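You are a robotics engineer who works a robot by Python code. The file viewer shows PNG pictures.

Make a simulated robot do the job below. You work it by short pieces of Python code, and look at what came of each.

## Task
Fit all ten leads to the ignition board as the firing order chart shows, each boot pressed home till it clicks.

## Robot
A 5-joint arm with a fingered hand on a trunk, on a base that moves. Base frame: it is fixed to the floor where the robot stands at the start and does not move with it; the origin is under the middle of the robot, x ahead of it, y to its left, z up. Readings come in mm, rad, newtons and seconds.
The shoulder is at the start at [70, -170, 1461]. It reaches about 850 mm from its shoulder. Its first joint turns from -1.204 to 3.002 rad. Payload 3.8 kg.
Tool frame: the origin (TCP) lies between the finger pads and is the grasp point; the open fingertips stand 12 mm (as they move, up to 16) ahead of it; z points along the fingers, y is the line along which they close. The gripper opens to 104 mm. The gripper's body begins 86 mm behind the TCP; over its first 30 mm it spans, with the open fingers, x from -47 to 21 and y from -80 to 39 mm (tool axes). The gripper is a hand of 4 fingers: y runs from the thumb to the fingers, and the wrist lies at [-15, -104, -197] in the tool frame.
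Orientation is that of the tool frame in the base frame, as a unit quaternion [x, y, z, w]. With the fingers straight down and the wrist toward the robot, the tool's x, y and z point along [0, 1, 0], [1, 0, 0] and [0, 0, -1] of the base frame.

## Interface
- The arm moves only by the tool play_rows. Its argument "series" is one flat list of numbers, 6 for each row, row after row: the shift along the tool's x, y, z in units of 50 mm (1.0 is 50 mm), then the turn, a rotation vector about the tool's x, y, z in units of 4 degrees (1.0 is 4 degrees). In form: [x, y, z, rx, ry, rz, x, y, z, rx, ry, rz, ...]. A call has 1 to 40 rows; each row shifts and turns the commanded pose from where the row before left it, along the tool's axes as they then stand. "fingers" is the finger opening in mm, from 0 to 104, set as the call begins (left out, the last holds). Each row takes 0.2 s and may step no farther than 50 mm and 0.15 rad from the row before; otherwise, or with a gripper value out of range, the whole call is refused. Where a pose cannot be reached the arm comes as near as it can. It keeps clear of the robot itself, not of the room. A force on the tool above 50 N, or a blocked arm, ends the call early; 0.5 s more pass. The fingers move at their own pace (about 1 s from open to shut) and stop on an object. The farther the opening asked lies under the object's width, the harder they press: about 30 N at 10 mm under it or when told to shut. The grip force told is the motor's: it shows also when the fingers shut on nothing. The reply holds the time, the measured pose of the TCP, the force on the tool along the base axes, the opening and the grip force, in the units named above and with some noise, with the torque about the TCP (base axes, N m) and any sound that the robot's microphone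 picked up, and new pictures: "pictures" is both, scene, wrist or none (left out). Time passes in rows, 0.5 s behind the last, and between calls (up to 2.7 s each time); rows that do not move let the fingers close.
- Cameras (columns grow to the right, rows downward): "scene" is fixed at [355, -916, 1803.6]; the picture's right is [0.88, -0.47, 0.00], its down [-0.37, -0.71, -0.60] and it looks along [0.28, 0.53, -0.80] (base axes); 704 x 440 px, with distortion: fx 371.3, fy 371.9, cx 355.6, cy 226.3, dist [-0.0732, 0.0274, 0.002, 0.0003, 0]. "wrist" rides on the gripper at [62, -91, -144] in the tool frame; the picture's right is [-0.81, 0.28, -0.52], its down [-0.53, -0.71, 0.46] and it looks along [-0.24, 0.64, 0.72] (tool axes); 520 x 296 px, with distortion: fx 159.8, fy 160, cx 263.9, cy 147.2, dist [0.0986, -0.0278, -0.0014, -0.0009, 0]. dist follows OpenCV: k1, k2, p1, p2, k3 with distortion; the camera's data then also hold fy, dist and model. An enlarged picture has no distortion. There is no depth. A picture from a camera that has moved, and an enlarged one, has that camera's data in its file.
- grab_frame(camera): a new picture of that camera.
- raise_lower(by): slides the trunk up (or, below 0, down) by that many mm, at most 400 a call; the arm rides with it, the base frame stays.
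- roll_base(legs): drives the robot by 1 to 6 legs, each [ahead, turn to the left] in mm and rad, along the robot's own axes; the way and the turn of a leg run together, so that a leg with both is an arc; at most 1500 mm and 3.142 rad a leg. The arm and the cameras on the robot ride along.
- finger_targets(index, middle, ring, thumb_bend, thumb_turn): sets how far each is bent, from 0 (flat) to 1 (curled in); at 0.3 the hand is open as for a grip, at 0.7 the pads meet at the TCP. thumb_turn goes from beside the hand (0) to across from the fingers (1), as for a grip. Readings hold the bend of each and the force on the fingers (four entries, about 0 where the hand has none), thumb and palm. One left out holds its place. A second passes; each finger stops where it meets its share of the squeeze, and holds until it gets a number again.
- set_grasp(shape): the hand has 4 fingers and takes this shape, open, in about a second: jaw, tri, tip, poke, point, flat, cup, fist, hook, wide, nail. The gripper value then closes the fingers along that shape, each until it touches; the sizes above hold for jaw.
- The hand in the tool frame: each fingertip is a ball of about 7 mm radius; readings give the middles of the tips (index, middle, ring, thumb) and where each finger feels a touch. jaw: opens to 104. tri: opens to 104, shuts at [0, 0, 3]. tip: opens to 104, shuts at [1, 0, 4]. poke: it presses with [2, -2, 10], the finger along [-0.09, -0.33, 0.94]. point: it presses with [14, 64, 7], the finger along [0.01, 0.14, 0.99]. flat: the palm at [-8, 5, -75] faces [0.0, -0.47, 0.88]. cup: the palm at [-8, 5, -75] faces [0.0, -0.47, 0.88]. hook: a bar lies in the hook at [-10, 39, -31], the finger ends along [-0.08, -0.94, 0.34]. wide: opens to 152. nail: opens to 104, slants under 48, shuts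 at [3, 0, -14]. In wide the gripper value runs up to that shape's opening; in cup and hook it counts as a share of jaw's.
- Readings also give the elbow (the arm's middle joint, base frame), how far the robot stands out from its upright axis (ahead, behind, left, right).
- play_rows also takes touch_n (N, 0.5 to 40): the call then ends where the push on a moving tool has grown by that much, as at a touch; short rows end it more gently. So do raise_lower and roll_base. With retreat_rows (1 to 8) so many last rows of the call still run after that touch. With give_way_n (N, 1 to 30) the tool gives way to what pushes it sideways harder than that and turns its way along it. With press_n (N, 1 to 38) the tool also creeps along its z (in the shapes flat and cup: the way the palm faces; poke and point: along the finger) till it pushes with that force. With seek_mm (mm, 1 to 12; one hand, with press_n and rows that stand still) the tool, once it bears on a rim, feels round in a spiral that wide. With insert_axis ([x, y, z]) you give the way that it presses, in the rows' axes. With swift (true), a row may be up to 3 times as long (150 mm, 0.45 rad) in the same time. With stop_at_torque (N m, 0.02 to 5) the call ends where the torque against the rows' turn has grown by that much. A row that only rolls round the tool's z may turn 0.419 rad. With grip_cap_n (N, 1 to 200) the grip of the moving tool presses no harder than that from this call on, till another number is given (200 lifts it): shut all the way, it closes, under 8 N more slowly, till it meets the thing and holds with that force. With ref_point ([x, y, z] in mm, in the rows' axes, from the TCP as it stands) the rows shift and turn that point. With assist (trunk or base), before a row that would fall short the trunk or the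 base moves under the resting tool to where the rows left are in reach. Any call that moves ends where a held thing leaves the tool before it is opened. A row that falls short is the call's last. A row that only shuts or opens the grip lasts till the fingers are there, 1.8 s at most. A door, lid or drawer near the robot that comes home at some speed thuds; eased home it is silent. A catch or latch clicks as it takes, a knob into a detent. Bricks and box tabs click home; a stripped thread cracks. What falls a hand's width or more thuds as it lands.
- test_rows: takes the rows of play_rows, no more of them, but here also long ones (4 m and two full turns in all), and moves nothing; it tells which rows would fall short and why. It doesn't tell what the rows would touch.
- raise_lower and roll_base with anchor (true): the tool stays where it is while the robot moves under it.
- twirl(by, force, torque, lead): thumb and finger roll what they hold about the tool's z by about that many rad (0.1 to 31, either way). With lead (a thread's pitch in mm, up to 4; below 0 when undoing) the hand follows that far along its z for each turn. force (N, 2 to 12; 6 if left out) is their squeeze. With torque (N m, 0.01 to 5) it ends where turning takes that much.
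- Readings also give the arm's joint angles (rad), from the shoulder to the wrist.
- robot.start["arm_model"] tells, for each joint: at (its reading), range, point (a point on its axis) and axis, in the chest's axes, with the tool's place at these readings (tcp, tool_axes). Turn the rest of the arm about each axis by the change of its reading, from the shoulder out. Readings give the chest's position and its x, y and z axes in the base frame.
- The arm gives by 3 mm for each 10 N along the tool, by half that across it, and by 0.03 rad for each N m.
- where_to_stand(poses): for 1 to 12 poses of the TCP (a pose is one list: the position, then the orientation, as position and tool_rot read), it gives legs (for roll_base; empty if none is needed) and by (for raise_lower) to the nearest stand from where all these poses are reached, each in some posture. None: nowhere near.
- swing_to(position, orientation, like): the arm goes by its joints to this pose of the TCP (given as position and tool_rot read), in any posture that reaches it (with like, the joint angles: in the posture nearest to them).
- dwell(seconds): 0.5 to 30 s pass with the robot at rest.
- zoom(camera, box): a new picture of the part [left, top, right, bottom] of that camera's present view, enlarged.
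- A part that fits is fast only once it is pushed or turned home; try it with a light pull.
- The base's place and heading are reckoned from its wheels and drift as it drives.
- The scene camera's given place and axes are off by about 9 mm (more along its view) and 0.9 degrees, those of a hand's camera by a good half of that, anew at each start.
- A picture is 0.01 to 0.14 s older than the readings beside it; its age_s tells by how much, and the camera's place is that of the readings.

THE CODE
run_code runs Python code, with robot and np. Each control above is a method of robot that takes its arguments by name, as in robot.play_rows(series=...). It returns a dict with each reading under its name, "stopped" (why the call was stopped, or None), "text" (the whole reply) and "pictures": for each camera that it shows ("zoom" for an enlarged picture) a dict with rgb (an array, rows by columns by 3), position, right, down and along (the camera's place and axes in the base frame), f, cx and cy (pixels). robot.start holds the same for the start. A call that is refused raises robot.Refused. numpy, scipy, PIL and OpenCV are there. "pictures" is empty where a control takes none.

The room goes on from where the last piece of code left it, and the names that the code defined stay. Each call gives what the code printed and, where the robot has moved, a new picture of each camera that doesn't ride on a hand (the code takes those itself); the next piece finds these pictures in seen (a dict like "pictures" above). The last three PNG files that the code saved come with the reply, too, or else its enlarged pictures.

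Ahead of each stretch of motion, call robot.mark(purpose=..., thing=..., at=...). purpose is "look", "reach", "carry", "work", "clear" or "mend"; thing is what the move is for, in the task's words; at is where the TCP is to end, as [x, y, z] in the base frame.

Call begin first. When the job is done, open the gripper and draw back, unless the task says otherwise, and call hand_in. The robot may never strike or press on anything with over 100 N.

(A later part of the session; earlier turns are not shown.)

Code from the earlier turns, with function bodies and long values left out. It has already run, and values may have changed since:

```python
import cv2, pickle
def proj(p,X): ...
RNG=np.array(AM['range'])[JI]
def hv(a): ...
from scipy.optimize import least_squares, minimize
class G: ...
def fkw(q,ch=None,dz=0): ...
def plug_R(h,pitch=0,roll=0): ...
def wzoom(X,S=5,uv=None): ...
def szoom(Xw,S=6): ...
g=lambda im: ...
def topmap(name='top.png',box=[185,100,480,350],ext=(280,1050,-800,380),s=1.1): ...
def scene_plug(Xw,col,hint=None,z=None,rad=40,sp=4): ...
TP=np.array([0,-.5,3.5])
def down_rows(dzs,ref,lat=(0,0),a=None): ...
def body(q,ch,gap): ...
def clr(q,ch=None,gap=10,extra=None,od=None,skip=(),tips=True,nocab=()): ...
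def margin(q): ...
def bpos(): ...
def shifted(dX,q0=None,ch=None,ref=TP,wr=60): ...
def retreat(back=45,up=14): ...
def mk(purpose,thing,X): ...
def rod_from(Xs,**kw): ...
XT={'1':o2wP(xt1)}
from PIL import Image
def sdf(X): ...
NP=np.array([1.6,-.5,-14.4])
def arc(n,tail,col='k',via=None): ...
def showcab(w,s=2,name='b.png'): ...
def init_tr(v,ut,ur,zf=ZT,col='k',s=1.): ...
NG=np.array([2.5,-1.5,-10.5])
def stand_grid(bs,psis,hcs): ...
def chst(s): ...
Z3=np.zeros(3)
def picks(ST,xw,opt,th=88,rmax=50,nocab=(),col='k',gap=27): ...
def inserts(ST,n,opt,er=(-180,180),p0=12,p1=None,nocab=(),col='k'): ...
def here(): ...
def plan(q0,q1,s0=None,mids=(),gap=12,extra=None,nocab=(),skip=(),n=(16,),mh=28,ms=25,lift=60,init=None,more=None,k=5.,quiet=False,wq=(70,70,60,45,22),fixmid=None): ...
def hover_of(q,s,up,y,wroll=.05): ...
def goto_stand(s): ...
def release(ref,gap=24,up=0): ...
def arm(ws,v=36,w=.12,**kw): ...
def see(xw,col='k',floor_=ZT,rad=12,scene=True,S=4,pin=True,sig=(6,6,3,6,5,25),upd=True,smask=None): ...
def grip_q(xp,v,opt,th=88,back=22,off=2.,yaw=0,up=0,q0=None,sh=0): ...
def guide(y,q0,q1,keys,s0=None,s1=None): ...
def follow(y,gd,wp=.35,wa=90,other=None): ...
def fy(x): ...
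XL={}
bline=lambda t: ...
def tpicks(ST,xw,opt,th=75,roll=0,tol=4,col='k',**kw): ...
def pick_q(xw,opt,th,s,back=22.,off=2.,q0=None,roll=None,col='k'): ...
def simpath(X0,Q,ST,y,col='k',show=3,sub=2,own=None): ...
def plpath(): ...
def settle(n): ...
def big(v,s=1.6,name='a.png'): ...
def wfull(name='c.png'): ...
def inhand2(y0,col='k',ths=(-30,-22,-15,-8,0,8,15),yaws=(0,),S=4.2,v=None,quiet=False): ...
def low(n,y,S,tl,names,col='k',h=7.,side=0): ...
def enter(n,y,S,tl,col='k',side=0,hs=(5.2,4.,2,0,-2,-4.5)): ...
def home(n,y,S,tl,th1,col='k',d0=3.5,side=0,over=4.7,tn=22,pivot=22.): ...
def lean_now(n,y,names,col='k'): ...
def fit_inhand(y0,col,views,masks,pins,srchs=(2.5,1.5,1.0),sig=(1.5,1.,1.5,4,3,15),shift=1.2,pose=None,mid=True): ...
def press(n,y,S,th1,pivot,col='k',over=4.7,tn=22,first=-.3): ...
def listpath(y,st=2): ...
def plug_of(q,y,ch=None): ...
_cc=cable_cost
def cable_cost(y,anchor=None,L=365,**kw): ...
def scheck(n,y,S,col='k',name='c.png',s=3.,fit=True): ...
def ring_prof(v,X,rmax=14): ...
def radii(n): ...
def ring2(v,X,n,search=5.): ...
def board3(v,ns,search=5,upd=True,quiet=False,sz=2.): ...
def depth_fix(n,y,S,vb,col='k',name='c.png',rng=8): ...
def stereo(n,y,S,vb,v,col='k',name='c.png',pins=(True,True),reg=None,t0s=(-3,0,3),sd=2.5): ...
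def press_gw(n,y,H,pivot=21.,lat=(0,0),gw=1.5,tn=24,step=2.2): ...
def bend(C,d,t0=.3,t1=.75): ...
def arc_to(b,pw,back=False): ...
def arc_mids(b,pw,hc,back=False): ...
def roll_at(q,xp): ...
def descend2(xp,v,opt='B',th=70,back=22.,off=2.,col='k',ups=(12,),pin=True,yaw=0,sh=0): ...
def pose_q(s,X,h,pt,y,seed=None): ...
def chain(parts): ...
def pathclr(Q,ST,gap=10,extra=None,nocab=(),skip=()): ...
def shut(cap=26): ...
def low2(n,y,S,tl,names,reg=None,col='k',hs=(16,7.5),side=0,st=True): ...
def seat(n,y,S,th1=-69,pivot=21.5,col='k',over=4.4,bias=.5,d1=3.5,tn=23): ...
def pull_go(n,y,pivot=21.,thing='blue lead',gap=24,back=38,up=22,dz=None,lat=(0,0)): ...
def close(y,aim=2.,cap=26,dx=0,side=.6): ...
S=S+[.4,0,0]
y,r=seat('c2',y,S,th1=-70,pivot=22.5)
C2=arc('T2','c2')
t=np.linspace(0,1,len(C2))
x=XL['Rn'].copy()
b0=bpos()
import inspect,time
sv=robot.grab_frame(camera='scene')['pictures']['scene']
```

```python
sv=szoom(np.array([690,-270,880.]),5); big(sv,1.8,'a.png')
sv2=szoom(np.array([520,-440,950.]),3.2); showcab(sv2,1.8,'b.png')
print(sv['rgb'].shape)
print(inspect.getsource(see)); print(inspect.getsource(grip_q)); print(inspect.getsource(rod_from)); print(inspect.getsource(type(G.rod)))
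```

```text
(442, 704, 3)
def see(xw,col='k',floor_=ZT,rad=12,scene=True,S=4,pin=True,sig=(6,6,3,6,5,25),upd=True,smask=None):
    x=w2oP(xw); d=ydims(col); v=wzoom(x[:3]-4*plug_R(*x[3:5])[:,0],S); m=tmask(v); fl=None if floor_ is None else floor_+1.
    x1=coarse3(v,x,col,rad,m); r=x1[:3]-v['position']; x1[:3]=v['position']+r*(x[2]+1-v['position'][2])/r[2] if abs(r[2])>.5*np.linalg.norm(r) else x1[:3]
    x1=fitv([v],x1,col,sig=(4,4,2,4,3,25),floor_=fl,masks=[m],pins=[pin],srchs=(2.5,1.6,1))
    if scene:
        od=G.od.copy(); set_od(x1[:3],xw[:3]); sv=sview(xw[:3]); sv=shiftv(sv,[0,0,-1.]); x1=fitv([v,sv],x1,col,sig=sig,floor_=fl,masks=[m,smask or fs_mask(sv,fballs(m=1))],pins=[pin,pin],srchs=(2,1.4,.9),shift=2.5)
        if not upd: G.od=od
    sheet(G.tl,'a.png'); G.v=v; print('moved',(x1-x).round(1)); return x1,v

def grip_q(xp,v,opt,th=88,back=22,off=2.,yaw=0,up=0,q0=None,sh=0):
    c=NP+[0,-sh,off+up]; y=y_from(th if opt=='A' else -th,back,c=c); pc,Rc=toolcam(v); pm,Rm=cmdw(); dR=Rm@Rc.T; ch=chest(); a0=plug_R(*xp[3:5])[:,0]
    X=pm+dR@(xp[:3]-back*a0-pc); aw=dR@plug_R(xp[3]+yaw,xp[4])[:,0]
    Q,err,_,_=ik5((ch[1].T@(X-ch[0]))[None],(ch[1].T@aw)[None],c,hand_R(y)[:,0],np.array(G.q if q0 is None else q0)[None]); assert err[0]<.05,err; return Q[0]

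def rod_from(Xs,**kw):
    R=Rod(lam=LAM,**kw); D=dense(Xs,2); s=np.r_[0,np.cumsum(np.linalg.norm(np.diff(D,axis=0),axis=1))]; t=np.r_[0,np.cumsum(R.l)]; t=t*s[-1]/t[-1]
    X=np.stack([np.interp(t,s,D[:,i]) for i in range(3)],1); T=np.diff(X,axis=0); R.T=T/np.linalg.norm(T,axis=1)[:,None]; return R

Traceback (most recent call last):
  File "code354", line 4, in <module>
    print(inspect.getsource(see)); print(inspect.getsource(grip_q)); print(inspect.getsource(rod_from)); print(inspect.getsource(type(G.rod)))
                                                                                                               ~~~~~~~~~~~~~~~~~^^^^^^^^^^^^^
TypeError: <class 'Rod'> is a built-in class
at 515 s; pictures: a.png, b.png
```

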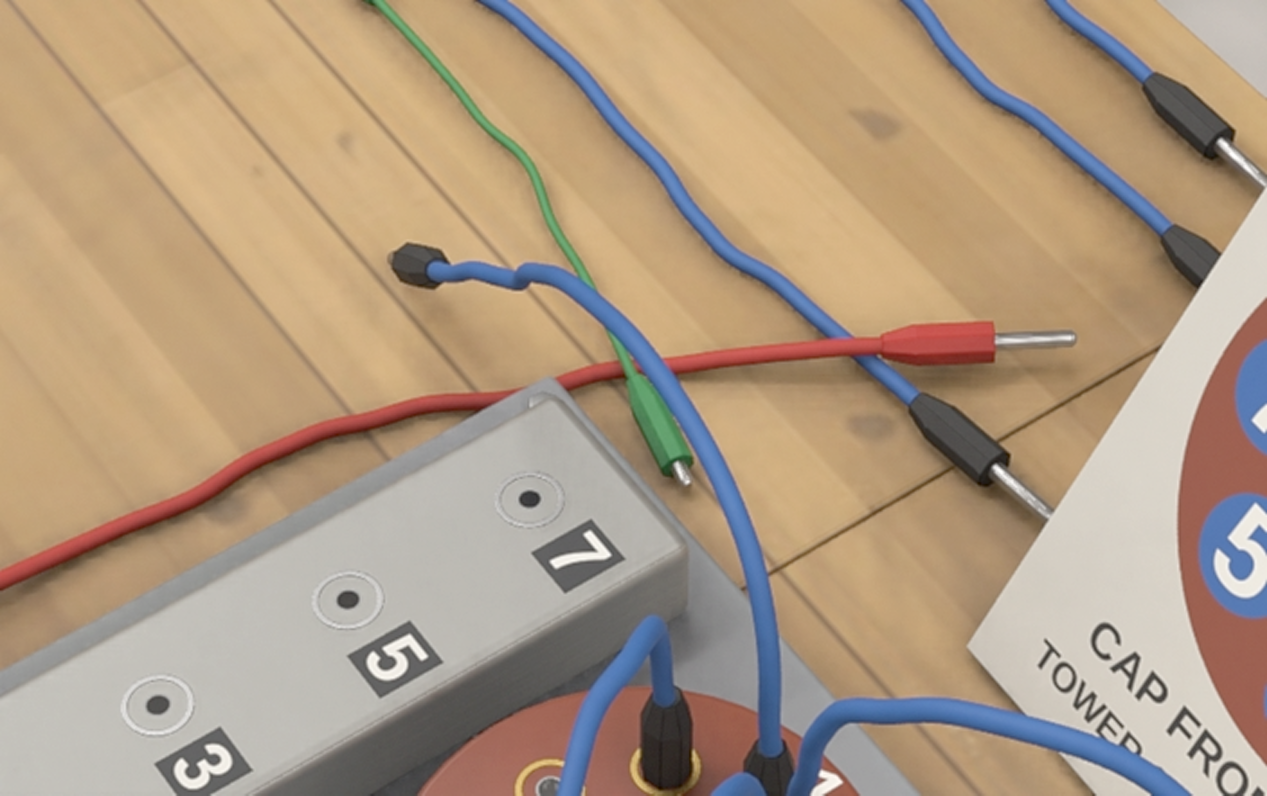

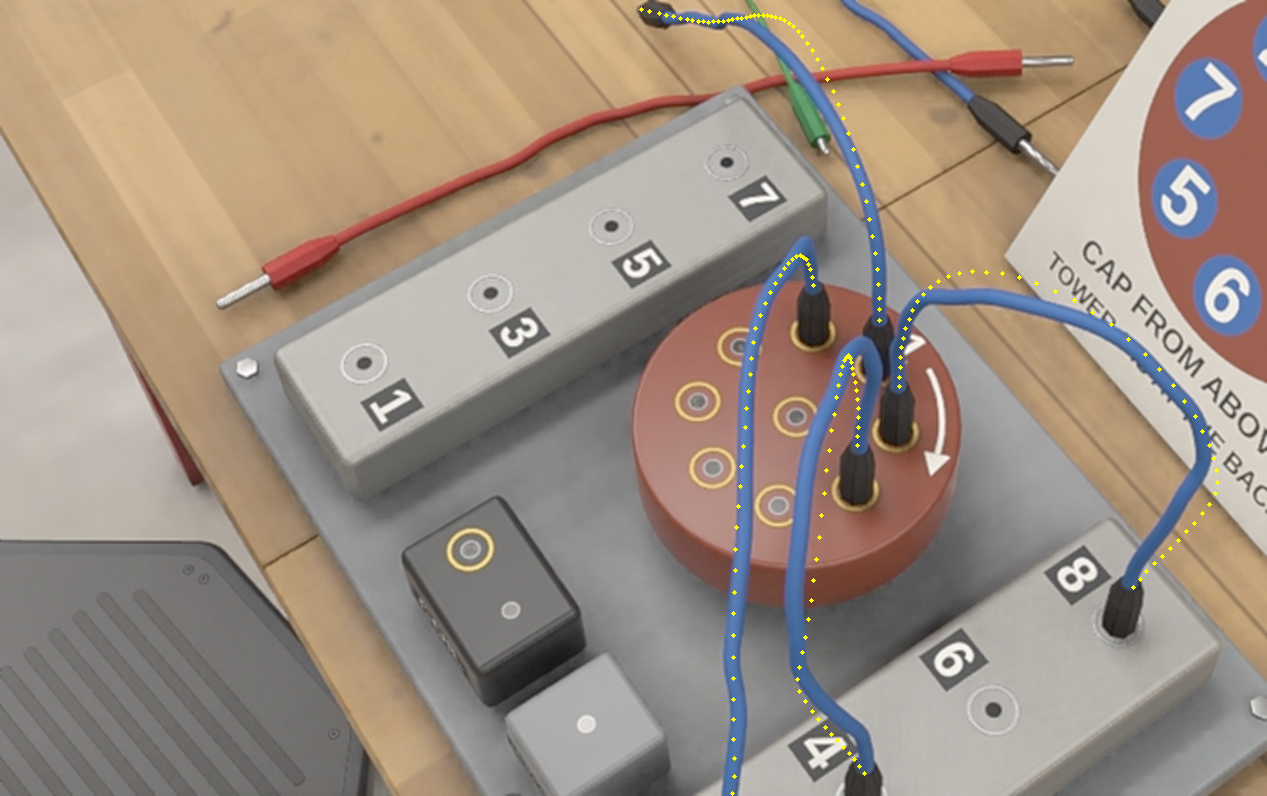

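```python
t0=time.time()
ST=stand_grid([(x,y_) for x in (-100,0,95) for y_ in (-380,-280,-180,-80)],range(-30,61,10),(1300,1400,1450,1500,1560))
for th in (60,70,85):
    PK=picks(ST,XL['Rn'],'B',th,35)
    L_=[(abs(a['roll']),s,a) for s,l in zip(ST,PK) for a in l]; L_.sort(key=lambda t:t[0])
    print('th',th,len(L_),time.time()-t0)
    for r_,s,a in L_[:10]: print('  ',s,a['q'].round(2),a['roll'],a['hard'],a['soft'])
print(RNG)
```

```text
th 60 16 0.6628971099853516
   [  95.  -80.  -20. 1450.] [ 0.36 -0.25  0.91 -1.79 -1.64] -18 (-9.0, 'idx1', 'table') (89.0, 'wrist', '1')
   [  95.  -80.  -20. 1500.] [ 0.5  -0.23  0.49 -1.49 -1.61] -20 (-10.6, 'idx1', 'table') (92.7, 'wrist', '1')
   [  95. -180.  -10. 1500.] [ 0.35 -0.28  0.72 -1.53 -1.44] -21 (-11.2, 'idx1', 'table') (94.3, 'wrist', '1')
   [  95.  -80.  -10. 1450.] [ 0.24 -0.16  1.14 -1.83 -1.51] -26 (-14.2, 'idx1', 'table') (102.2, 'wrist', '1')
   [  95. -180.    0. 1450.] [ 0.17 -0.22  1.22 -1.81 -1.32] -27 (-14.7, 'idx1', 'table') (103.5, 'wrist', '1')
   [  95.  -80.  -10. 1500.] [ 0.32 -0.14  0.84 -1.6  -1.5 ] -27 (-14.8, 'idx1', 'table') (104.0, 'wrist', '1')
   [   0.  -80.  -10. 1400.] [ 0.56 -0.18  0.82 -1.81 -1.45] -28 (-15.2, 'idx1', 'table') (105.0, 'wrist', '1')
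   [  95. -280.   10. 1450.] [ 0.18 -0.28  1.19 -1.74 -1.12] -28 (-15.3, 'idx1', 'table') (105.2, 'wrist', '1')
   [  95. -180.    0. 1500.] [ 0.24 -0.2   0.94 -1.59 -1.31] -28 (-15.5, 'idx1', 'table') (106.0, 'wrist', '1')
   [   0. -180.    0. 1400.] [ 0.48 -0.21  0.96 -1.84 -1.26] -30 (-16.5, 'idx1', 'table') (108.6, 'wrist', '1')
th 70 46 1.3299357891082764
   [  95.  -80.  -20. 1450.] [ 0.23 -0.26  1.16 -1.78 -1.76] -17 (-8.5, 'idx1', 'table') (118.7, 'wrist', '1')
   [  95. -180.  -10. 1500.] [ 0.19 -0.29  1.   -1.53 -1.59] -18 (-9.5, 'idx1', 'table') (121.1, 'wrist', '1')
   [   0.  -80.  -20. 1400.] [ 0.55 -0.29  0.83 -1.74 -1.67] -19 (-9.9, 'idx1', 'table') (122.0, 'wrist', '1')
   [  95.  -80.  -20. 1500.] [ 0.3  -0.24  0.88 -1.56 -1.76] -19 (-9.6, 'idx1', 'table') (121.4, 'wrist', '1')
   [   0. -280.   60. 1300.] [-1.01  1.31  1.68  0.72  0.97] 22 (-16.9, 'th1', 'plate') (39.8, 'fore2', '2')
   [   0.  -80.  -20. 1450.] [ 0.69 -0.28  0.39 -1.43 -1.65] -22 (-11.4, 'idx1', 'table') (126.2, 'wrist', '1')
   [  95. -180.  -10. 1560.] [ 0.4  -0.26  0.43 -1.15 -1.54] -22 (-11.5, 'idx1', 'table') (126.5, 'wrist', '1')
   [  95. -280.   10. 1450.] [ 0.07 -0.29  1.37 -1.68 -1.28] -23 (-12.3, 'idx1', 'table') (128.6, 'wrist', '1')
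   [  95. -180.    0. 1450.] [ 0.07 -0.23  1.4  -1.75 -1.46] -24 (-12.9, 'idx1', 'table') (130.1, 'wrist', '1')
   [  95. -280.   10. 1500.] [ 0.13 -0.27  1.12 -1.49 -1.26] -25 (-13.4, 'idx1', 'table') (131.6, 'wrist', '1')
th 85 98 2.0561001300811768
   [-100. -180.   50. 1300.] [-0.97  1.47  1.49  0.74  0.88] 14 (-12.2, 'th1', 'plate') (101.4, 'wrist', '2')
   [  95.  -80.  -30. 1560.] [ 0.36 -0.3   0.53 -1.12 -2.03] -17 (-8.6, 'idx1', 'table') (165.4, 'wrist', '1')
   [  95.  -80.  -20. 1400.] [ 0.06 -0.3   1.61 -1.86 -1.95] -17 (-8.6, 'idx1', 'table') (165.3, 'wrist', '1')
   [  95.  -80.  -20. 1450.] [ 0.06 -0.27  1.43 -1.68 -1.95] -19 (-9.6, 'idx1', 'table') (167.8, 'wrist', '1')
   [   0. -180.  -10. 1500.] [ 0.36 -0.3   0.8  -1.28 -1.7 ] -20 (-10.7, 'idx1', 'table') (170.7, 'wrist', '1')
   [   0.  -80.  -20. 1450.] [ 0.38 -0.29  0.97 -1.52 -1.86] -20 (-10.4, 'idx1', 'table') (170.0, 'wrist', '1')
   [  95. -380.   30. 1400.] [-0.06 -0.29  1.75 -1.63 -1.15] -20 (-10.7, 'idx1', 'table') (170.7, 'wrist', '1')
   [  95. -180.  -10. 1560.] [ 0.11 -0.28  0.93 -1.17 -1.77] -20 (-10.5, 'idx1', 'table') (170.2, 'wrist', '1')
   [  95.  -80.  -20. 1500.] [ 0.1  -0.25  1.21 -1.48 -1.95] -20 (-10.6, 'idx1', 'table') (170.3, 'wrist', '1')
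   [-100.  -80.   50. 1300.] [-1.    1.33  1.16  1.15  0.75] 21 (-14.6, 'th1', 'plate') (95.0, 'wrist', '2')
[[-1.15  2.97]
 [-0.4   2.57]
 [ 0.03  2.51]
 [-2.01  2.01]
 [-3.    3.  ]]
at 515 s; pictures: none, as the robot has not moved
```

```python
b=here()[:2]
ST=stand_grid([b],(-15,-10,-5,0,5,10,17),(1400,1450,1500))
for h in (186,176,166,156,146,136):
    x=XL['Rn'].copy(); x[3]=h; PK=picks(ST,x,'B',72,35); L_=[(abs(a['roll']),s,a) for s,l in zip(ST,PK) for a in l]; L_.sort(key=lambda t:t[0])
    print(h,[(int(s[2]),int(s[3]),a['roll'],round(float(margin(a['q'])),2)) for r_,s,a in L_[:7]])
ST=stand_grid([b],range(0,90,5),(1250,1300,1350,1400,1450,1500))
for s,a in tpicks(ST,XL['Rf'],'B',72,0,6,col='r'): print(s.round(),a)
print('A near')
for s,a in tpicks(stand_grid([b,bline(200)],range(-10,70,5),(1250,1300,1350,1400,1450,1500)),XL['Rn'],'A',75,0,12,col='r'): print(s.round(),a)
```

```text
186 [(-10, 1500, -18, 0.11), (-5, 1450, -20, 0.12), (-5, 1500, -22, 0.15), (0, 1450, -24, 0.17), (0, 1500, -25, 0.19), (5, 1450, -28, 0.22), (5, 1500, -29, 0.23)]
176 [(-10, 1500, -21, 0.12), (-5, 1400, -22, 0.11), (-5, 1450, -23, 0.13), (-5, 1500, -25, 0.16), (0, 1400, -25, 0.13), (0, 1450, -27, 0.18), (0, 1500, -28, 0.2)]
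166 [(-10, 1500, -24, 0.13), (-5, 1400, -24, 0.12), (-5, 1450, -26, 0.15), (-5, 1500, -27, 0.17), (0, 1400, -28, 0.15), (0, 1450, -29, 0.19), (0, 1500, -31, 0.21)]
156 [(-10, 1450, -25, 0.11), (-10, 1500, -26, 0.14), (-5, 1400, -27, 0.13), (-5, 1450, -28, 0.16), (-5, 1500, -30, 0.18), (0, 1400, -31, 0.17), (0, 1450, -32, 0.21)]
146 [(-15, 1500, -25, 0.1), (-10, 1450, -27, 0.12), (-10, 1500, -29, 0.15), (-5, 1400, -29, 0.15), (-5, 1450, -31, 0.17), (-5, 1500, -32, 0.19), (0, 1400, -34, 0.18)]
136 [(-15, 1500, -27, 0.12), (-10, 1400, -27, 0.11), (-10, 1450, -29, 0.13), (-10, 1500, -31, 0.16), (-5, 1400, -31, 0.16), (-5, 1450, -33, 0.19), (-5, 1500, -35, 0.21)]
[  95. -179.   45. 1300.] {'q': array([ 0.42,  0.65,  1.08, -1.84,  2.57]), 'roll': -6, 'hard': (-3.1, 'idx1', 'table'), 'soft': (30.1, 'fore2', '1')}
[  95. -179.   50. 1300.] {'q': array([ 0.39,  0.71,  1.  , -1.88,  2.58]), 'roll': 1, 'hard': (0.8, 'th1', 'table'), 'soft': (39.3, 'fore2', '1')}
[  95. -179.   50. 1350.] {'q': array([ 0.4 ,  0.66,  0.85, -1.69,  2.62]), 'roll': -3, 'hard': (-0.7, 'idx1', 'table'), 'soft': (57.6, 'fore2', '1')}
[  95. -179.   55. 1350.] {'q': array([ 0.39,  0.72,  0.74, -1.7 ,  2.62]), 'roll': 4, 'hard': (-1.2, 'th1', 'table'), 'soft': (69.8, 'fore2', '1')}
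[  95. -179.   55. 1400.] {'q': array([ 0.45,  0.67,  0.51, -1.45,  2.66]), 'roll': -2, 'hard': (-0.1, 'idx1', 'table'), 'soft': (69.0, 'palm', '1')}
A near
[  95. -179.   45. 1450.] {'q': array([-0.39,  0.23,  1.85, -1.9 ,  2.18]), 'roll': 11, 'hard': (-17.7, 'idx1', 'plate'), 'soft': (168.4, 'cam', '1')}
[  95. -179.   50. 1500.] {'q': array([-0.38,  0.23,  1.63, -1.76,  2.26]), 'roll': 8, 'hard': (-15.3, 'idx1', 'plate'), 'soft': (169.2, 'cam', '1')}
[  95. -179.   55. 1500.] {'q': array([-0.39,  0.24,  1.6 , -1.81,  2.35]), 'roll': 2, 'hard': (-10.9, 'idx1', 'plate'), 'soft': (169.7, 'cam', '1')}
[  95. -179.   60. 1500.] {'q': array([-0.39,  0.25,  1.55, -1.87,  2.44]), 'roll': -4, 'hard': (-10.5, 'idx1', 'plate'), 'soft': (169.3, 'cam', '1')}
[  79.  -92.   35. 1450.] {'q': array([-0.39,  0.32,  1.81, -1.84,  2.02]), 'roll': 10, 'hard': (-16.5, 'idx1', 'plate'), 'soft': (168.9, 'cam', '1')}
[  79.  -92.   35. 1500.] {'q': array([-0.35,  0.29,  1.61, -1.66,  2.01]), 'roll': 12, 'hard': (-18.3, 'idx1', 'plate'), 'soft': (168.0, 'cam', '1')}
[  79.  -92.   40. 1450.] {'q': array([-0.43,  0.35,  1.8 , -1.88,  2.13]), 'roll': 5, 'hard': (-12.9, 'idx1', 'plate'), 'soft': (169.5, 'cam', '1')}
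[  79.  -92.   40. 1500.] {'q': array([-0.39,  0.31,  1.61, -1.69,  2.11]), 'roll': 8, 'hard': (-14.9, 'idx1', 'plate'), 'soft': (169.2, 'cam', '1')}
[  79.  -92.   45. 1500.] {'q': array([-0.42,  0.33,  1.59, -1.72,  2.21]), 'roll': 3, 'hard': (-11.3, 'idx1', 'plate'), 'soft': (169.7, 'cam', '1')}
[  79.  -92.   50. 1500.] {'q': array([-0.44,  0.34,  1.56, -1.76,  2.3 ]), 'roll': -2, 'hard': (-10.7, 'idx1', 'plate'), 'soft': (169.5, 'cam', '1')}
[  79.  -92.   55. 1500.] {'q': array([-0.46,  0.34,  1.52, -1.8 ,  2.39]), 'roll': -8, 'hard': (-8.0, 'idx1', 'plate'), 'soft': (168.4, 'cam', '1')}
at 515 s; pictures: none, as the robot has not moved
```

```python
XL['Rf']=scene_plug(XL['Rf'][:2],'r',hint=-26); Image.fromarray(np.asarray(G.sim)).save('a.png')
b=here()[:2]
ST=stand_grid([b],range(-10,36,5),(1350,1400,1450))
for s,l in zip(ST,inserts(ST,'C','B',(-70,30),p0=20,p1=22)):
    for a in l: print(s[2:].round(),a['e'],a['q'].round(2),a['hard'],a['soft'])
ST=stand_grid([b],range(48,62,2),(1350,1375,1400))
for s,a in tpicks(ST,XL['Rf'],'B',70,0,2,col='r'): print(s.round(),a)
```

```text
scene plug [ 821.74 -297.57  867.29  -26.3    -3.71   -1.47] 1.33 (128, 0.45)
[ -10. 1350.] -50 [-0.13  0.06  1.95 -0.55 -1.27] (-13.3, 'idx2', 'boot T2') (-7.2, 'idx2', '2')
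[ -10. 1400.] -50 [-0.14  0.05  1.78 -0.38 -1.28] (-13.2, 'idx2', 'boot T2') (-7.1, 'idx2', '2')
[ -10. 1450.] -50 [-0.12  0.05  1.59 -0.2  -1.28] (-13.2, 'idx2', 'boot T2') (-7.1, 'idx2', '2')
[  -5. 1350.] -46 [-0.2   0.24  1.99 -0.53 -1.09] (-12.7, 'idx1', 'boot T2') (-5.9, 'idx1', '2')
[  -5. 1400.] -45 [-0.2   0.2   1.82 -0.35 -1.13] (-12.5, 'idx1', 'boot T2') (-5.8, 'idx1', '2')
[  -5. 1450.] -45 [-0.18  0.17  1.62 -0.18 -1.16] (-12.6, 'idx1', 'boot T2') (-5.7, 'idx1', '2')
[   0. 1350.] -39 [-0.29  0.45  2.01 -0.45 -0.88] (-8.8, 'idx1', 'boot T2') (-3.2, 'idx1', '2')
[   0. 1400.] -40 [-0.28  0.37  1.84 -0.29 -0.96] (-9.0, 'idx1', 'boot T2') (-3.3, 'idx1', '2')
[   0. 1450.] -40 [-0.25  0.3   1.65 -0.13 -1.02] (-9.3, 'idx1', 'boot T2') (-3.6, 'idx1', '2')
[   5. 1350.] -26 [-0.44  0.75  1.97 -0.21 -0.63] (-0.6, 'idx1', 'boot T2') (8.4, 'ring2', '2')
[   5. 1400.] -31 [-0.39  0.57  1.83 -0.15 -0.78] (-2.6, 'idx1', 'boot T2') (4.0, 'idx1', '2')
[   5. 1450.] -33 [-0.34  0.45  1.65 -0.04 -0.89] (-4.2, 'idx1', 'boot T2') (1.3, 'idx1', '2')
[  10. 1350.] -1 [-0.61  1.1   1.75  0.36 -0.46] (-3.0, 'th1', 'boot T4') (-18.3, 'flange', '2')
[  10. 1400.] -16 [-0.52  0.8   1.74  0.13 -0.62] (5.1, 'idx1', 'boot T2') (6.9, 'th1', '4')
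[  10. 1450.] -24 [-0.44  0.61  1.61  0.12 -0.76] (0.8, 'idx1', 'boot T2') (7.6, 'ring2', '2')
[  15. 1350.] 17 [-0.69  1.22  1.54  0.76 -0.47] (-6.7, 'th1', 'boot T4') (-30.7, 'palm3', '2')
[  15. 1400.] 0 [-0.62  0.98  1.57  0.49 -0.55] (-3.5, 'th1', 'boot T4') (-15.7, 'flange', '2')
[  15. 1450.] -12 [-0.53  0.76  1.51  0.36 -0.66] (3.5, 'th1', 'boot T4') (6.3, 'th1', '4')
[  20. 1350.] 28 [-0.75  1.26  1.37  1.03 -0.51] (-11.4, 'th1', 'boot T4') (-26.8, 'wrist', '4')
[  20. 1400.] 13 [-0.69  1.06  1.41  0.79 -0.55] (-7.1, 'th1', 'boot T4') (-33.5, 'flange', '2')
[  20. 1450.] 0 [-0.6   0.86  1.38  0.61 -0.62] (-3.2, 'th1', 'boot T4') (-9.6, 'flange', '2')
[  25. 1400.] 23 [-0.74  1.1   1.25  1.02 -0.57] (-10.9, 'th1', 'boot T4') (-25.4, 'flange', '2')
[  25. 1450.] 10 [-0.66  0.91  1.23  0.84 -0.62] (-6.8, 'th1', 'boot T4') (-28.7, 'flange', '2')
[  30. 1450.] 17 [-0.69  0.93  1.09  1.04 -0.63] (-7.2, 'th1', 'boot T4') (-31.8, 'flange', '2')
[  35. 1450.] 23 [-0.72  0.92  0.94  1.22 -0.65] (-11.2, 'th1', 'boot T4') (-25.6, 'flange', '2')
[  95. -179.   52. 1350.] {'q': array([ 0.35,  0.69,  0.87, -1.69,  2.68]), 'roll': -1, 'hard': (-0.5, 'idx1', 'table'), 'soft': (57.7, 'fore2', '1')}
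[  95. -179.   54. 1350.] {'q': array([ 0.34,  0.71,  0.83, -1.7 ,  2.68]), 'roll': 1, 'hard': (-0.2, 'th1', 'table'), 'soft': (62.4, 'fore2', '1')}
[  95. -179.   54. 1375.] {'q': array([ 0.36,  0.68,  0.74, -1.59,  2.7 ]), 'roll': -1, 'hard': (-0.3, 'idx1', 'table'), 'soft': (66.7, 'palm', '1')}
[  95. -179.   56. 1375.] {'q': array([ 0.36,  0.7 ,  0.69, -1.59,  2.7 ]), 'roll': 1, 'hard': (-0.3, 'th1', 'table'), 'soft': (67.2, 'palm', '1')}
[  95. -179.   56. 1400.] {'q': array([ 0.39,  0.68,  0.57, -1.46,  2.72]), 'roll': -2, 'hard': (-0.6, 'idx1', 'table'), 'soft': (66.6, 'palm', '1')}
[  95. -179.   58. 1400.] {'q': array([ 0.39,  0.7 ,  0.51, -1.45,  2.72]), 'roll': 0, 'hard': (0.3, 'th1', 'table'), 'soft': (67.0, 'palm', '1')}
[  95. -179.   60. 1400.] {'q': array([ 0.4 ,  0.72,  0.44, -1.43,  2.72]), 'roll': 2, 'hard': (-0.9, 'th1', 'table'), 'soft': (67.5, 'palm', '1')}
at 515 s; pictures: a.png
```

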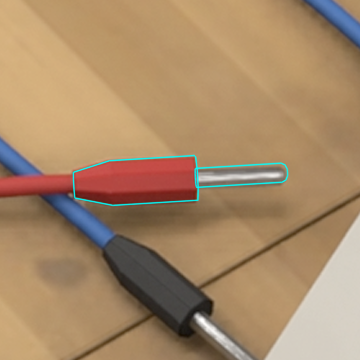

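```python
XL['B5r']=scene_plug(XL['B5r'][:2],'k',hint=-80,rad=25); Image.fromarray(np.asarray(G.sim)).save('a.png')
print(G.last['fingertips'],G.last['finger_gap'],NP,NG)
SP=np.r_[here()[:2],55.,1372.]
def lying(x,col='k'):
    a=plug_R(*x[3:5])[:,0]; return np.array([np.r_[x[:3]-a*t,r] for t,r in [(-25,3.2),(-15,3.2),(-6,3.2),(3,7.2),(8,7.2),(14,7.2),(20,7.2),(26,7.2),(31,6),(36,4.8),(40,3.8),(46,3.5),(52,3.5),(60,3.5),(70,3.5)]])
for back in (22,20,18):
  for gap in (27,22):
    q,yy,ro=pick_q(XL['Rf'],'B',70,SP,back=back); nm,X,r,p,R=body(q,chst(SP),gap); Bq=lying(XL['B5r']); D=np.linalg.norm(X[:,None]-Bq[:,:3],axis=-1)-r[:,None]-Bq[:,3]; i=np.argsort(D.min(1))[:3]
    print(back,gap,round(ro),[(nm[j],D[j].min().round(1)) for j in i],clr(q,chst(SP),gap,od=Z3))
```

```text
scene plug [ 791.27 -346.41  867.28  -79.91   -5.82    5.41] 1.16 (113, 0.32)
[[2.5, 20.1, -12.8], [-8.8, -4.2, -47.2], [-24.9, -7.2, -56.8], [3.3, -21.0, -14.9]] 23.8 [  1.6  -0.5 -14.4] [  2.5  -1.5 -10.5]
22 27 0 [('idx1', np.float64(-12.7)), ('idx0', np.float64(-7.6)), ('idx1', np.float64(-7.4))] ((-0.9, 'idx1', 'table'), (69.4, 'palm', '1'))
22 22 0 [('idx1', np.float64(-11.3)), ('idx1', np.float64(-7.5)), ('idx0', np.float64(-5.6))] ((-0.9, 'idx1', 'table'), (69.4, 'palm', '1'))
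20 27 0 [('idx1', np.float64(-11.8)), ('idx1', np.float64(-8.2)), ('idx0', np.float64(-6.5))] ((-0.9, 'idx1', 'table'), (71.2, 'palm', '1'))
20 22 0 [('idx1', np.float64(-10.7)), ('idx1', np.float64(-8.3)), ('idx0', np.float64(-4.7))] ((-0.9, 'idx1', 'table'), (71.2, 'palm', '1'))
18 27 0 [('idx1', np.float64(-10.2)), ('idx1', np.float64(-8.5)), ('idx0', np.float64(-5.2))] ((-0.9, 'idx1', 'table'), (73.1, 'palm', '1'))
18 22 0 [('idx1', np.float64(-9.4)), ('idx1', np.float64(-8.6)), ('idx2', np.float64(-3.7))] ((-0.9, 'idx1', 'table'), (73.1, 'palm', '1'))
at 515 s; pictures: a.png
```

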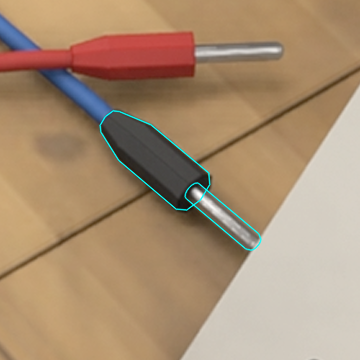

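```python
for back in (22,10,0,-4,-8,-12):
    q,yy,ro=pick_q(XL['Rf'],'B',70,SP,back=back,off=3); nm,X,r,p,R=body(q,chst(SP),26); Bq=lying(XL['B5r']); D=np.linalg.norm(X[:,None]-Bq[:,:3],axis=-1)-r[:,None]-Bq[:,3]; i=np.argsort(D.min(1))[:3]
    print(back,round(ro),[(nm[j],float(D[j].min().round(1))) for j in i],clr(q,chst(SP),26,od=Z3,skip=('table',)))
q,yy,ro=pick_q(XL['Rf'],'B',70,SP); nm,X,r,p,R=body(q,chst(SP),26)
for n_,x_,r_ in zip(nm,X,r):
    if x_[2]<905: print(n_,x_.round(),r_)
print(q)
```

```text
22 0 [('idx1', -11.6), ('idx0', -6.9), ('idx1', -6.4)] ((55.7, 'ring4', 'plate'), (68.9, 'palm', '1'))
10 -1 [('idx1', -6.4), ('idx1', -4.6), ('idx2', -4.2)] ((51.8, 'idx2', 'chart'), (75.6, 'fore2', '1'))
0 -2 [('idx2', -1.9), ('mid3', -1.4), ('idx1', -0.6)] ((46.1, 'idx2', 'chart'), (77.4, 'fore2', '1'))
-4 -3 [('mid3', -0.4), ('idx2', 0.3), ('ring3', 1.9)] ((43.8, 'idx2', 'chart'), (78.3, 'fore2', '1'))
-8 -3 [('ring3', -0.4), ('mid3', 0.6), ('idx2', 3.1)] ((41.5, 'idx2', 'chart'), (79.4, 'fore2', '1'))
-12 -4 [('ring3', -2.6), ('mid3', 2.5), ('ring2', 4.8)] ((39.2, 'idx2', 'chart'), (80.6, 'fore2', '1'))
idx0 [ 793. -306.  867.] 6.8
idx0 [ 790. -313.  867.] 7.3
idx1 [ 787. -320.  867.] 7.8
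idx1 [ 784. -326.  872.] 8.3
idx2 [ 780. -332.  877.] 8.8
idx2 [ 779. -323.  894.] 10.15
mid0 [ 782. -274.  893.] 7.0
mid1 [ 783. -286.  880.] 8.0
mid2 [ 776. -298.  879.] 8.5
mid3 [ 771. -310.  878.] 9.0
mid4 [ 761. -303.  904.] 11.5
ring0 [ 767. -264.  894.] 7.0
ring1 [ 768. -274.  881.] 8.0
ring2 [ 760. -288.  877.] 8.5
ring3 [ 752. -301.  876.] 9.0
ring4 [ 743. -289.  899.] 12.0
th0 [ 811. -269.  868.] 7.6
th0 [ 814. -261.  868.] 8.149999999999999
th1 [ 818. -253.  868.] 8.7
th1 [ 813. -248.  880.] 10.1
th2 [ 808. -244.  893.] 11.5
th2 [ 800. -248.  901.] 14.25
[ 0.37  0.7   0.71 -1.59  2.7 ]
at 515 s; pictures: none, as the robot has not moved
```

```python
qg,yg,ro=pick_q(XL['Rf'],'B',73,SP,back=0); qh=hover_of(qg,SP,42,yg); print(qg,ro,qh,clr(qh,chst(SP),26,od=Z3))
q1=shifted(np.array([-5,0,45.]))
best=None
for n in ((8,18),(11,15),(14,12)):
    W=plan(G.q,qh,mids=[np.r_[SP[:3],here()[3]],SP],n=n,gap=26,mh=35,ms=35)
    if best is None or G.pl['cost']<best[0]: best=(G.pl['cost'],W,dict(G.pl))
W=best[1]; G.pl=best[2]
Q,ST=plpath()
for q,s in list(zip(Q,ST))[::3]: p,R=fkw(q,chst(s)); print(s[2:].round(),p.round(),R[:,2].round(2),q.round(2))
```

```text
[ 0.5   0.72  0.48 -1.46  2.6 ] -1.7989886448325625 [ 0.4   0.74  0.75 -1.73  2.6 ] ((37.3, 'th1', 'table'), (75.7, 'palm', '1'))
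cost 85019 hard 18 ring4 @19 soft -27 palm2 @8 top 1014 len 425
cost 59985 hard 34 idx0 @1 soft -23 palm2 @11 top 1024 len 384
cost 66542 hard 34 idx0 @1 soft -30 palm2 @14 top 1002 len 436
[  17. 1452.] [ 435. -650.  972.] [ 0.95  0.08 -0.31] [-0.66  0.87  0.66  1.49 -0.68]
[  17. 1452.] [ 437. -695. 1003.] [ 0.67  0.13 -0.73] [-0.8   1.09  0.7   1.44 -0.03]
[  17. 1452.] [ 471. -721. 1021.] [ 0.3   0.07 -0.95] [-0.89  1.28  0.78  1.22  0.6 ]
[  17. 1452.] [ 523. -710. 1023.] [ 0.11 -0.04 -0.99] [-0.98  1.46  0.96  0.92  0.9 ]
[  20. 1452.] [ 580. -668. 1019.] [ 0.09 -0.16 -0.98] [-1.03  1.59  1.1   0.69  0.92]
[  27. 1452.] [ 636. -605. 1019.] [ 0.11 -0.15 -0.98] [-1.03  1.59  1.1   0.69  0.92]
[  34. 1452.] [ 685. -535. 1019.] [ 0.13 -0.13 -0.98] [-1.03  1.59  1.1   0.69  0.92]
[  41. 1452.] [ 724. -459. 1019.] [ 0.14 -0.12 -0.98] [-1.03  1.59  1.1   0.69  0.92]
[  48. 1452.] [ 754. -379. 1019.] [ 0.16 -0.1  -0.98] [-1.03  1.59  1.1   0.69  0.92]
[  55. 1452.] [ 773. -296. 1019.] [ 0.17 -0.08 -0.98] [-1.03  1.59  1.1   0.69  0.92]
[  55. 1392.] [ 773. -296.  959.] [ 0.17 -0.08 -0.98] [-1.03  1.59  1.1   0.69  0.92]
[  55. 1372.] [ 815. -283.  937.] [ 0.12 -0.05 -0.99] [-0.89  1.5   1.18  0.31  1.39]
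[  55. 1372.] [ 858. -273.  935.] [ 0.23  0.11 -0.97] [-0.64  1.29  1.32 -0.31  1.84]
[  55. 1372.] [ 872. -275.  929.] [ 0.47  0.23 -0.85] [-0.33  1.04  1.36 -0.91  2.32]
[  55. 1372.] [ 859. -285.  912.] [ 0.68  0.04 -0.73] [-0.01  0.84  1.21 -1.37  2.82]
[  55. 1372.] [ 825. -293.  897.] [ 0.44 -0.2  -0.87] [ 0.31  0.75  0.89 -1.67  2.73]
at 515 s; pictures: none, as the robot has not moved
```

```python
def via(qs,ns):
    return np.vstack([np.linspace(a,b,n+1)[:-1] for a,b,n in zip(qs[:-1],qs[1:],ns)]+[qs[-1]])
def showpl(st=3):
    Q,ST=plpath()
    for q,s in list(zip(Q,ST))[::st]+[(Q[-1],ST[-1])]: p,R=fkw(q,chst(s)); print(s[2:].round(),p.round(),R[:,2].round(2),q.round(2))
s1=np.r_[SP[:3],here()[3]]; res=[]
qup=shifted(np.array([-10,-10,200.]),wr=15)
for X in ((740,-270,1220),(780,-220,1200),(700,-250,1230)):
  for pt in (0,25):
    L_=pose_q(s1,X,-26,pt,yg,seed=qh)
    if not L_: continue
    W=plan(G.q,qh,mids=[s1,SP],n=(16,10),gap=26,mh=35,ms=35,lift=0,init=via([G.q,qup,L_[0],qh],(6,10,10))); res.append((G.pl['cost'],W,dict(G.pl)))
res.sort(key=lambda t:t[0]); W=res[0][1]; G.pl=res[0][2]; showpl(2)
```

```text
Traceback (most recent call last):
  File "code361", line 13, in <module>
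    res.sort(key=lambda t:t[0]); W=res[0][1]; G.pl=res[0][2]; showpl(2)
                                   ~~~^^^
IndexError: list index out of range
at 515 s; pictures: none, as the robot has not moved
```

```python
def qpos(X,s,qref,w=(60,60,40,40,30),ref=TP):
    ch=chst(s); w=np.array(w,float)
    def f(q): p,R=fkw(q,ch); return np.r_[p+R@ref-np.array(X,float),(q-qref)*w*.3]
    return least_squares(f,np.clip(qref,RNG[:,0]+.16,RNG[:,1]-.16),bounds=(RNG[:,0]+.15,RNG[:,1]-.15)).x
res=[]
for X in ((740,-270,1200),(800,-230,1170),(700,-250,1210)):
  for f_ in (1,.7,.4):
    qm=qpos(X,s1,qh*f_+G.q*(1-f_))
    W=plan(G.q,qh,mids=[s1,SP],n=(16,10),gap=26,mh=35,ms=35,lift=0,init=via([G.q,qup,qm,qh],(6,10,10))); res.append((G.pl['cost'],W,dict(G.pl)))
res.sort(key=lambda t:t[0]); W=res[0][1]; G.pl=res[0][2]; showpl(2)
```

```text
cost 7561 hard 33 idx0 @1 soft 33 idx1 @2 top 1166 len 707
cost 7382 hard 33 idx0 @1 soft 32 cam @16 top 1160 len 607
cost 6220 hard 34 th0 @16 soft 32 th1 @16 top 1105 len 507
cost 7379 hard 33 idx0 @1 soft 32 cam @16 top 1160 len 608
cost 7183 hard 33 th0 @16 soft 33 idx0 @1 top 1151 len 614
cost 6220 hard 34 th0 @16 soft 32 th1 @16 top 1105 len 507
cost 8875 hard 33 idx2 @16 soft 32 wrist @12 top 1156 len 659
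cost 7340 hard 33 idx0 @1 soft 32 flange @13 top 1160 len 611
cost 6888 hard 33 th1 @16 soft 32 th1 @16 top 1109 len 529
[  17. 1452.] [ 435. -650.  972.] [ 0.95  0.08 -0.31] [-0.66  0.87  0.66  1.49 -0.68]
[  17. 1452.] [ 436. -670. 1000.] [ 0.88  0.15 -0.45] [-0.71  0.97  0.66  1.55 -0.45]
[  17. 1452.] [ 449. -689. 1023.] [ 0.79  0.18 -0.59] [-0.75  1.08  0.65  1.55 -0.22]
[  17. 1452.] [ 473. -705. 1043.] [ 0.68  0.17 -0.71] [-0.76  1.18  0.66  1.51  0.02]
[  17. 1452.] [ 503. -717. 1059.] [ 0.58  0.12 -0.81] [-0.77  1.27  0.67  1.43  0.24]
[  17. 1452.] [ 539. -722. 1072.] [ 0.49  0.07 -0.87] [-0.76  1.34  0.72  1.3   0.45]
[  17. 1452.] [ 577. -722. 1082.] [ 0.42  0.01 -0.91] [-0.75  1.41  0.78  1.15  0.64]
[  17. 1452.] [ 615. -719. 1093.] [ 0.37 -0.05 -0.93] [-0.74  1.48  0.85  0.98  0.81]
[  17. 1452.] [ 653. -716. 1105.] [ 0.34 -0.11 -0.93] [-0.73  1.53  0.93  0.78  0.97]
[  22. 1452.] [ 695. -668. 1105.] [ 0.35 -0.08 -0.93] [-0.73  1.53  0.93  0.78  0.97]
[  27. 1452.] [ 734. -617. 1105.] [ 0.35 -0.05 -0.93] [-0.73  1.53  0.93  0.78  0.97]
[  31. 1452.] [ 768. -563. 1105.] [ 0.36 -0.03 -0.93] [-0.73  1.53  0.93  0.78  0.97]
[  36. 1452.] [ 797. -506. 1105.] [ 0.36  0.   -0.93] [-0.73  1.53  0.93  0.78  0.97]
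[  41. 1452.] [ 821. -447. 1105.] [ 0.36  0.03 -0.93] [-0.73  1.53  0.93  0.78  0.97]
[  46. 1452.] [ 841. -386. 1105.] [ 0.35  0.06 -0.93] [-0.73  1.53  0.93  0.78  0.97]
[  50. 1452.] [ 856. -324. 1105.] [ 0.35  0.09 -0.93] [-0.73  1.53  0.93  0.78  0.97]
[  55. 1452.] [ 865. -261. 1105.] [ 0.34  0.12 -0.93] [-0.73  1.53  0.93  0.78  0.97]
[  55. 1412.] [ 865. -261. 1065.] [ 0.34  0.12 -0.93] [-0.73  1.53  0.93  0.78  0.97]
[  55. 1372.] [ 865. -261. 1026.] [ 0.34  0.12 -0.93] [-0.73  1.53  0.93  0.78  0.97]
[  55. 1372.] [ 890. -264.  976.] [ 0.36  0.07 -0.93] [-0.56  1.34  1.08  0.22  1.24]
[  55. 1372.] [ 900. -271.  938.] [ 0.36  0.03 -0.93] [-0.36  1.13  1.18 -0.37  1.48]
[  55. 1372.] [ 889. -280.  912.] [ 0.33  0.01 -0.94] [-0.11  0.95  1.18 -0.94  1.77]
[  55. 1372.] [ 858. -289.  897.] [ 0.32 -0.05 -0.95] [ 0.15  0.82  1.02 -1.41  2.14]
[  55. 1372.] [ 810. -295.  894.] [ 0.29 -0.22 -0.93] [ 0.4   0.74  0.75 -1.73  2.6 ]
[  55. 1372.] [ 810. -295.  894.] [ 0.29 -0.22 -0.93] [ 0.4   0.74  0.75 -1.73  2.6 ]
at 515 s; pictures: none, as the robot has not moved
```

```python
gx=np.stack(np.meshgrid(np.arange(700,1000,5.),np.arange(-800,-350,5.),np.arange(860,1150,5.),indexing='ij'),-1).reshape(-1,3); d=sdf(gx)['chart']; P=gx[d<0.5]; print(P.min(0),P.max(0))
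sv=szoom(np.array([800,-570,960.]),2.4); im=cv2.resize(g(sv['rgb']),None,fx=1.6,fy=1.6); U=proj(sv,P)*1.6+.3; hull=cv2.convexHull(U.astype(np.float32)).astype(int); cv2.polylines(im,[hull],True,(255,0,0),1); Image.fromarray(im).save('a.png')
W=plan(G.q,qh,mids=[s1,SP],n=(16,10),gap=26,mh=55,ms=45,lift=0,init=G.pl['Q']); showpl(3)
```

```text
[ 740. -800.  860.] [ 990. -380. 1130.]
cost 7600 hard 40 th0 @1 soft 38 idx0 @1 top 1132 len 554
[  17. 1452.] [ 435. -650.  972.] [ 0.95  0.08 -0.31] [-0.66  0.87  0.66  1.49 -0.68]
[  17. 1452.] [ 433. -674. 1018.] [ 0.83  0.21 -0.51] [-0.75  1.03  0.66  1.6  -0.34]
[  17. 1452.] [ 463. -700. 1056.] [ 0.66  0.23 -0.72] [-0.79  1.2   0.64  1.6   0.04]
[  17. 1452.] [ 511. -715. 1087.] [ 0.47  0.18 -0.86] [-0.79  1.35  0.66  1.49  0.42]
[  17. 1452.] [ 570. -713. 1108.] [ 0.34  0.09 -0.94] [-0.79  1.48  0.74  1.29  0.73]
[  17. 1452.] [ 632. -702. 1126.] [ 0.26 -0.01 -0.96] [-0.79  1.6   0.85  1.03  0.99]
[  22. 1452.] [ 694. -650. 1132.] [ 0.25 -0.02 -0.97] [-0.79  1.64  0.89  0.93  1.07]
[  29. 1452.] [ 747. -572. 1132.] [ 0.25  0.01 -0.97] [-0.79  1.64  0.89  0.93  1.07]
[  36. 1452.] [ 791. -489. 1132.] [ 0.25  0.04 -0.97] [-0.79  1.64  0.89  0.93  1.07]
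[  43. 1452.] [ 823. -400. 1132.] [ 0.24  0.07 -0.97] [-0.79  1.64  0.89  0.93  1.07]
[  50. 1452.] [ 845. -309. 1132.] [ 0.23  0.1  -0.97] [-0.79  1.64  0.89  0.93  1.07]
[  55. 1432.] [ 853. -246. 1112.] [ 0.22  0.12 -0.97] [-0.79  1.64  0.89  0.93  1.07]
[  55. 1372.] [ 853. -246. 1052.] [ 0.22  0.12 -0.97] [-0.79  1.64  0.89  0.93  1.07]
[  55. 1372.] [ 891. -241.  974.] [ 0.34  0.11 -0.93] [-0.51  1.3   1.18  0.01  1.41]
[  55. 1372.] [ 889. -257.  925.] [ 0.36  0.07 -0.93] [-0.14  0.97  1.25 -0.93  1.83]
[  55. 1372.] [ 836. -284.  899.] [ 0.33 -0.11 -0.94] [ 0.28  0.77  0.93 -1.61  2.39]
[  55. 1372.] [ 810. -295.  894.] [ 0.29 -0.22 -0.93] [ 0.4   0.74  0.75 -1.73  2.6 ]
at 515 s; pictures: a.png
```

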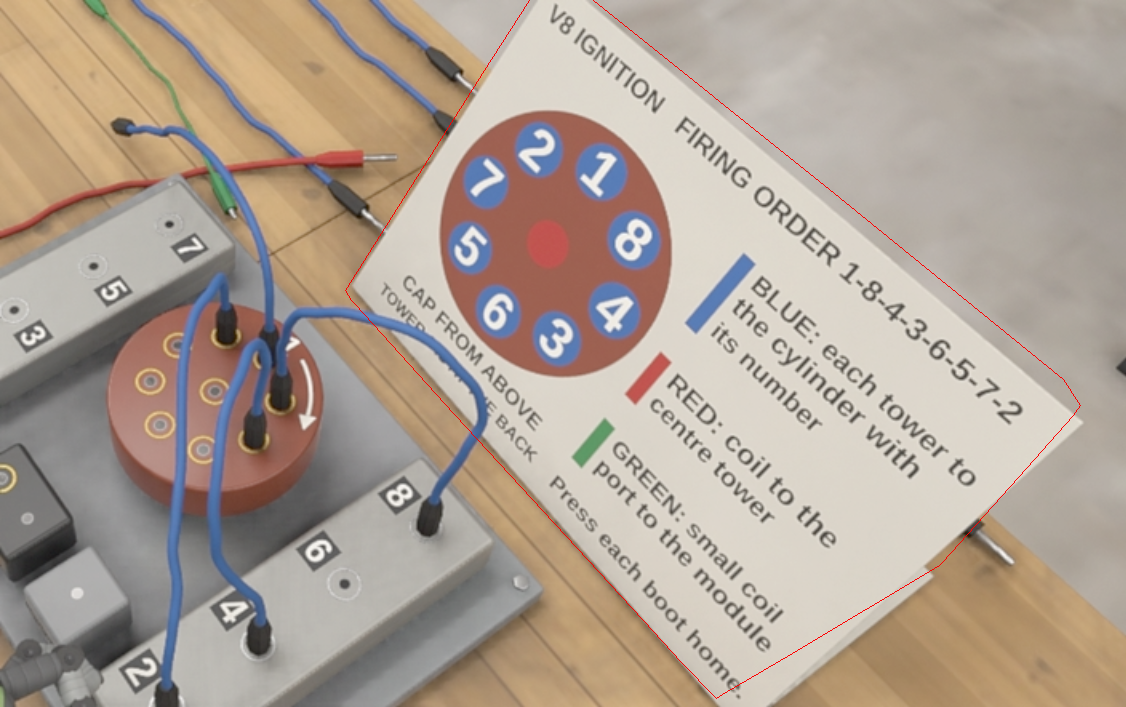

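```python
mk('reach','red lead',fkw(qg,chst(SP))[0])
arm(list(W[0]),fingers=26); goto_stand(s1); goto_stand(SP); print(here())
s=here(); qg,yg,ro=pick_q(XL['Rf'],'B',73,s,back=0); qh=hover_of(qg,s,42,yg); print(ro)
W2=plan(G.q,qh,n=(10,),gap=26,mh=50,ms=45,lift=0,init=np.vstack([G.q,W[1][:-1],qh])); arm(list(W2[0]),still=1)
xp,v=see(XL['Rf'],'r'); print(xp,roll_at(G.q,xp)); big(wzoom(xp[:3],2.5),1.8,'b.png')
```

```text
t 518.0 stop None pos [ 641.8 -708.5 1132.8] F [-0.4, 0.1, 0.0] M [0.0, -0.01, 0.04] gap 25.9 grip 0.0 hc 1451.6 psi 16.8 
t 520.3 stop None pos [ 847.7 -244.  1131. ] F [-0.6, 0.4, 0.6] M [0.03, 0.0, 0.0] gap 25.9 grip 0.1 hc 1451.6 psi 55.7 
t 521.8 stop None pos [ 847.  -242.5 1053.3] F [0.9, -0.2, -0.6] M [-0.04, 0.0, -0.01] gap 25.9 grip 0.0 hc 1370.8 psi 55.7 
[  95.41 -179.42   55.55 1370.8 ]
-1.0181809436535938
cost 5518 hard 42 th1 @9 soft 43 fore2 @5 top 1052 len 242
t 528.7 stop None pos [ 800.9 -297.5  894.4] F [0.3, 0.0, 0.1] M [0.02, 0.01, 0.02] gap 25.9 grip 0.1 hc 1371.0 psi 55.7 
fit [ 810.7  -299.39  869.75  -24.55   -2.48   -5.82] sd [0.1 0.3 0.4 0.6 0.9 5.4] shift [] [67] 0.3
fit [ 810.68 -299.73  869.23  -25.43   -1.05   -9.78] sd [0.1 0.2 0.2 0.2 0.2 3.9] shift [ 0.03 -1.09 -0.22] [67, 77] 0.24
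moved [-2.9  1.5  1.9  0.7  2.7 -8.3]
[ 810.68 -299.73  869.23  -25.43   -1.05   -9.78] 5.150332387758977
at 529 s; pictures: scene, a.png, b.png
```

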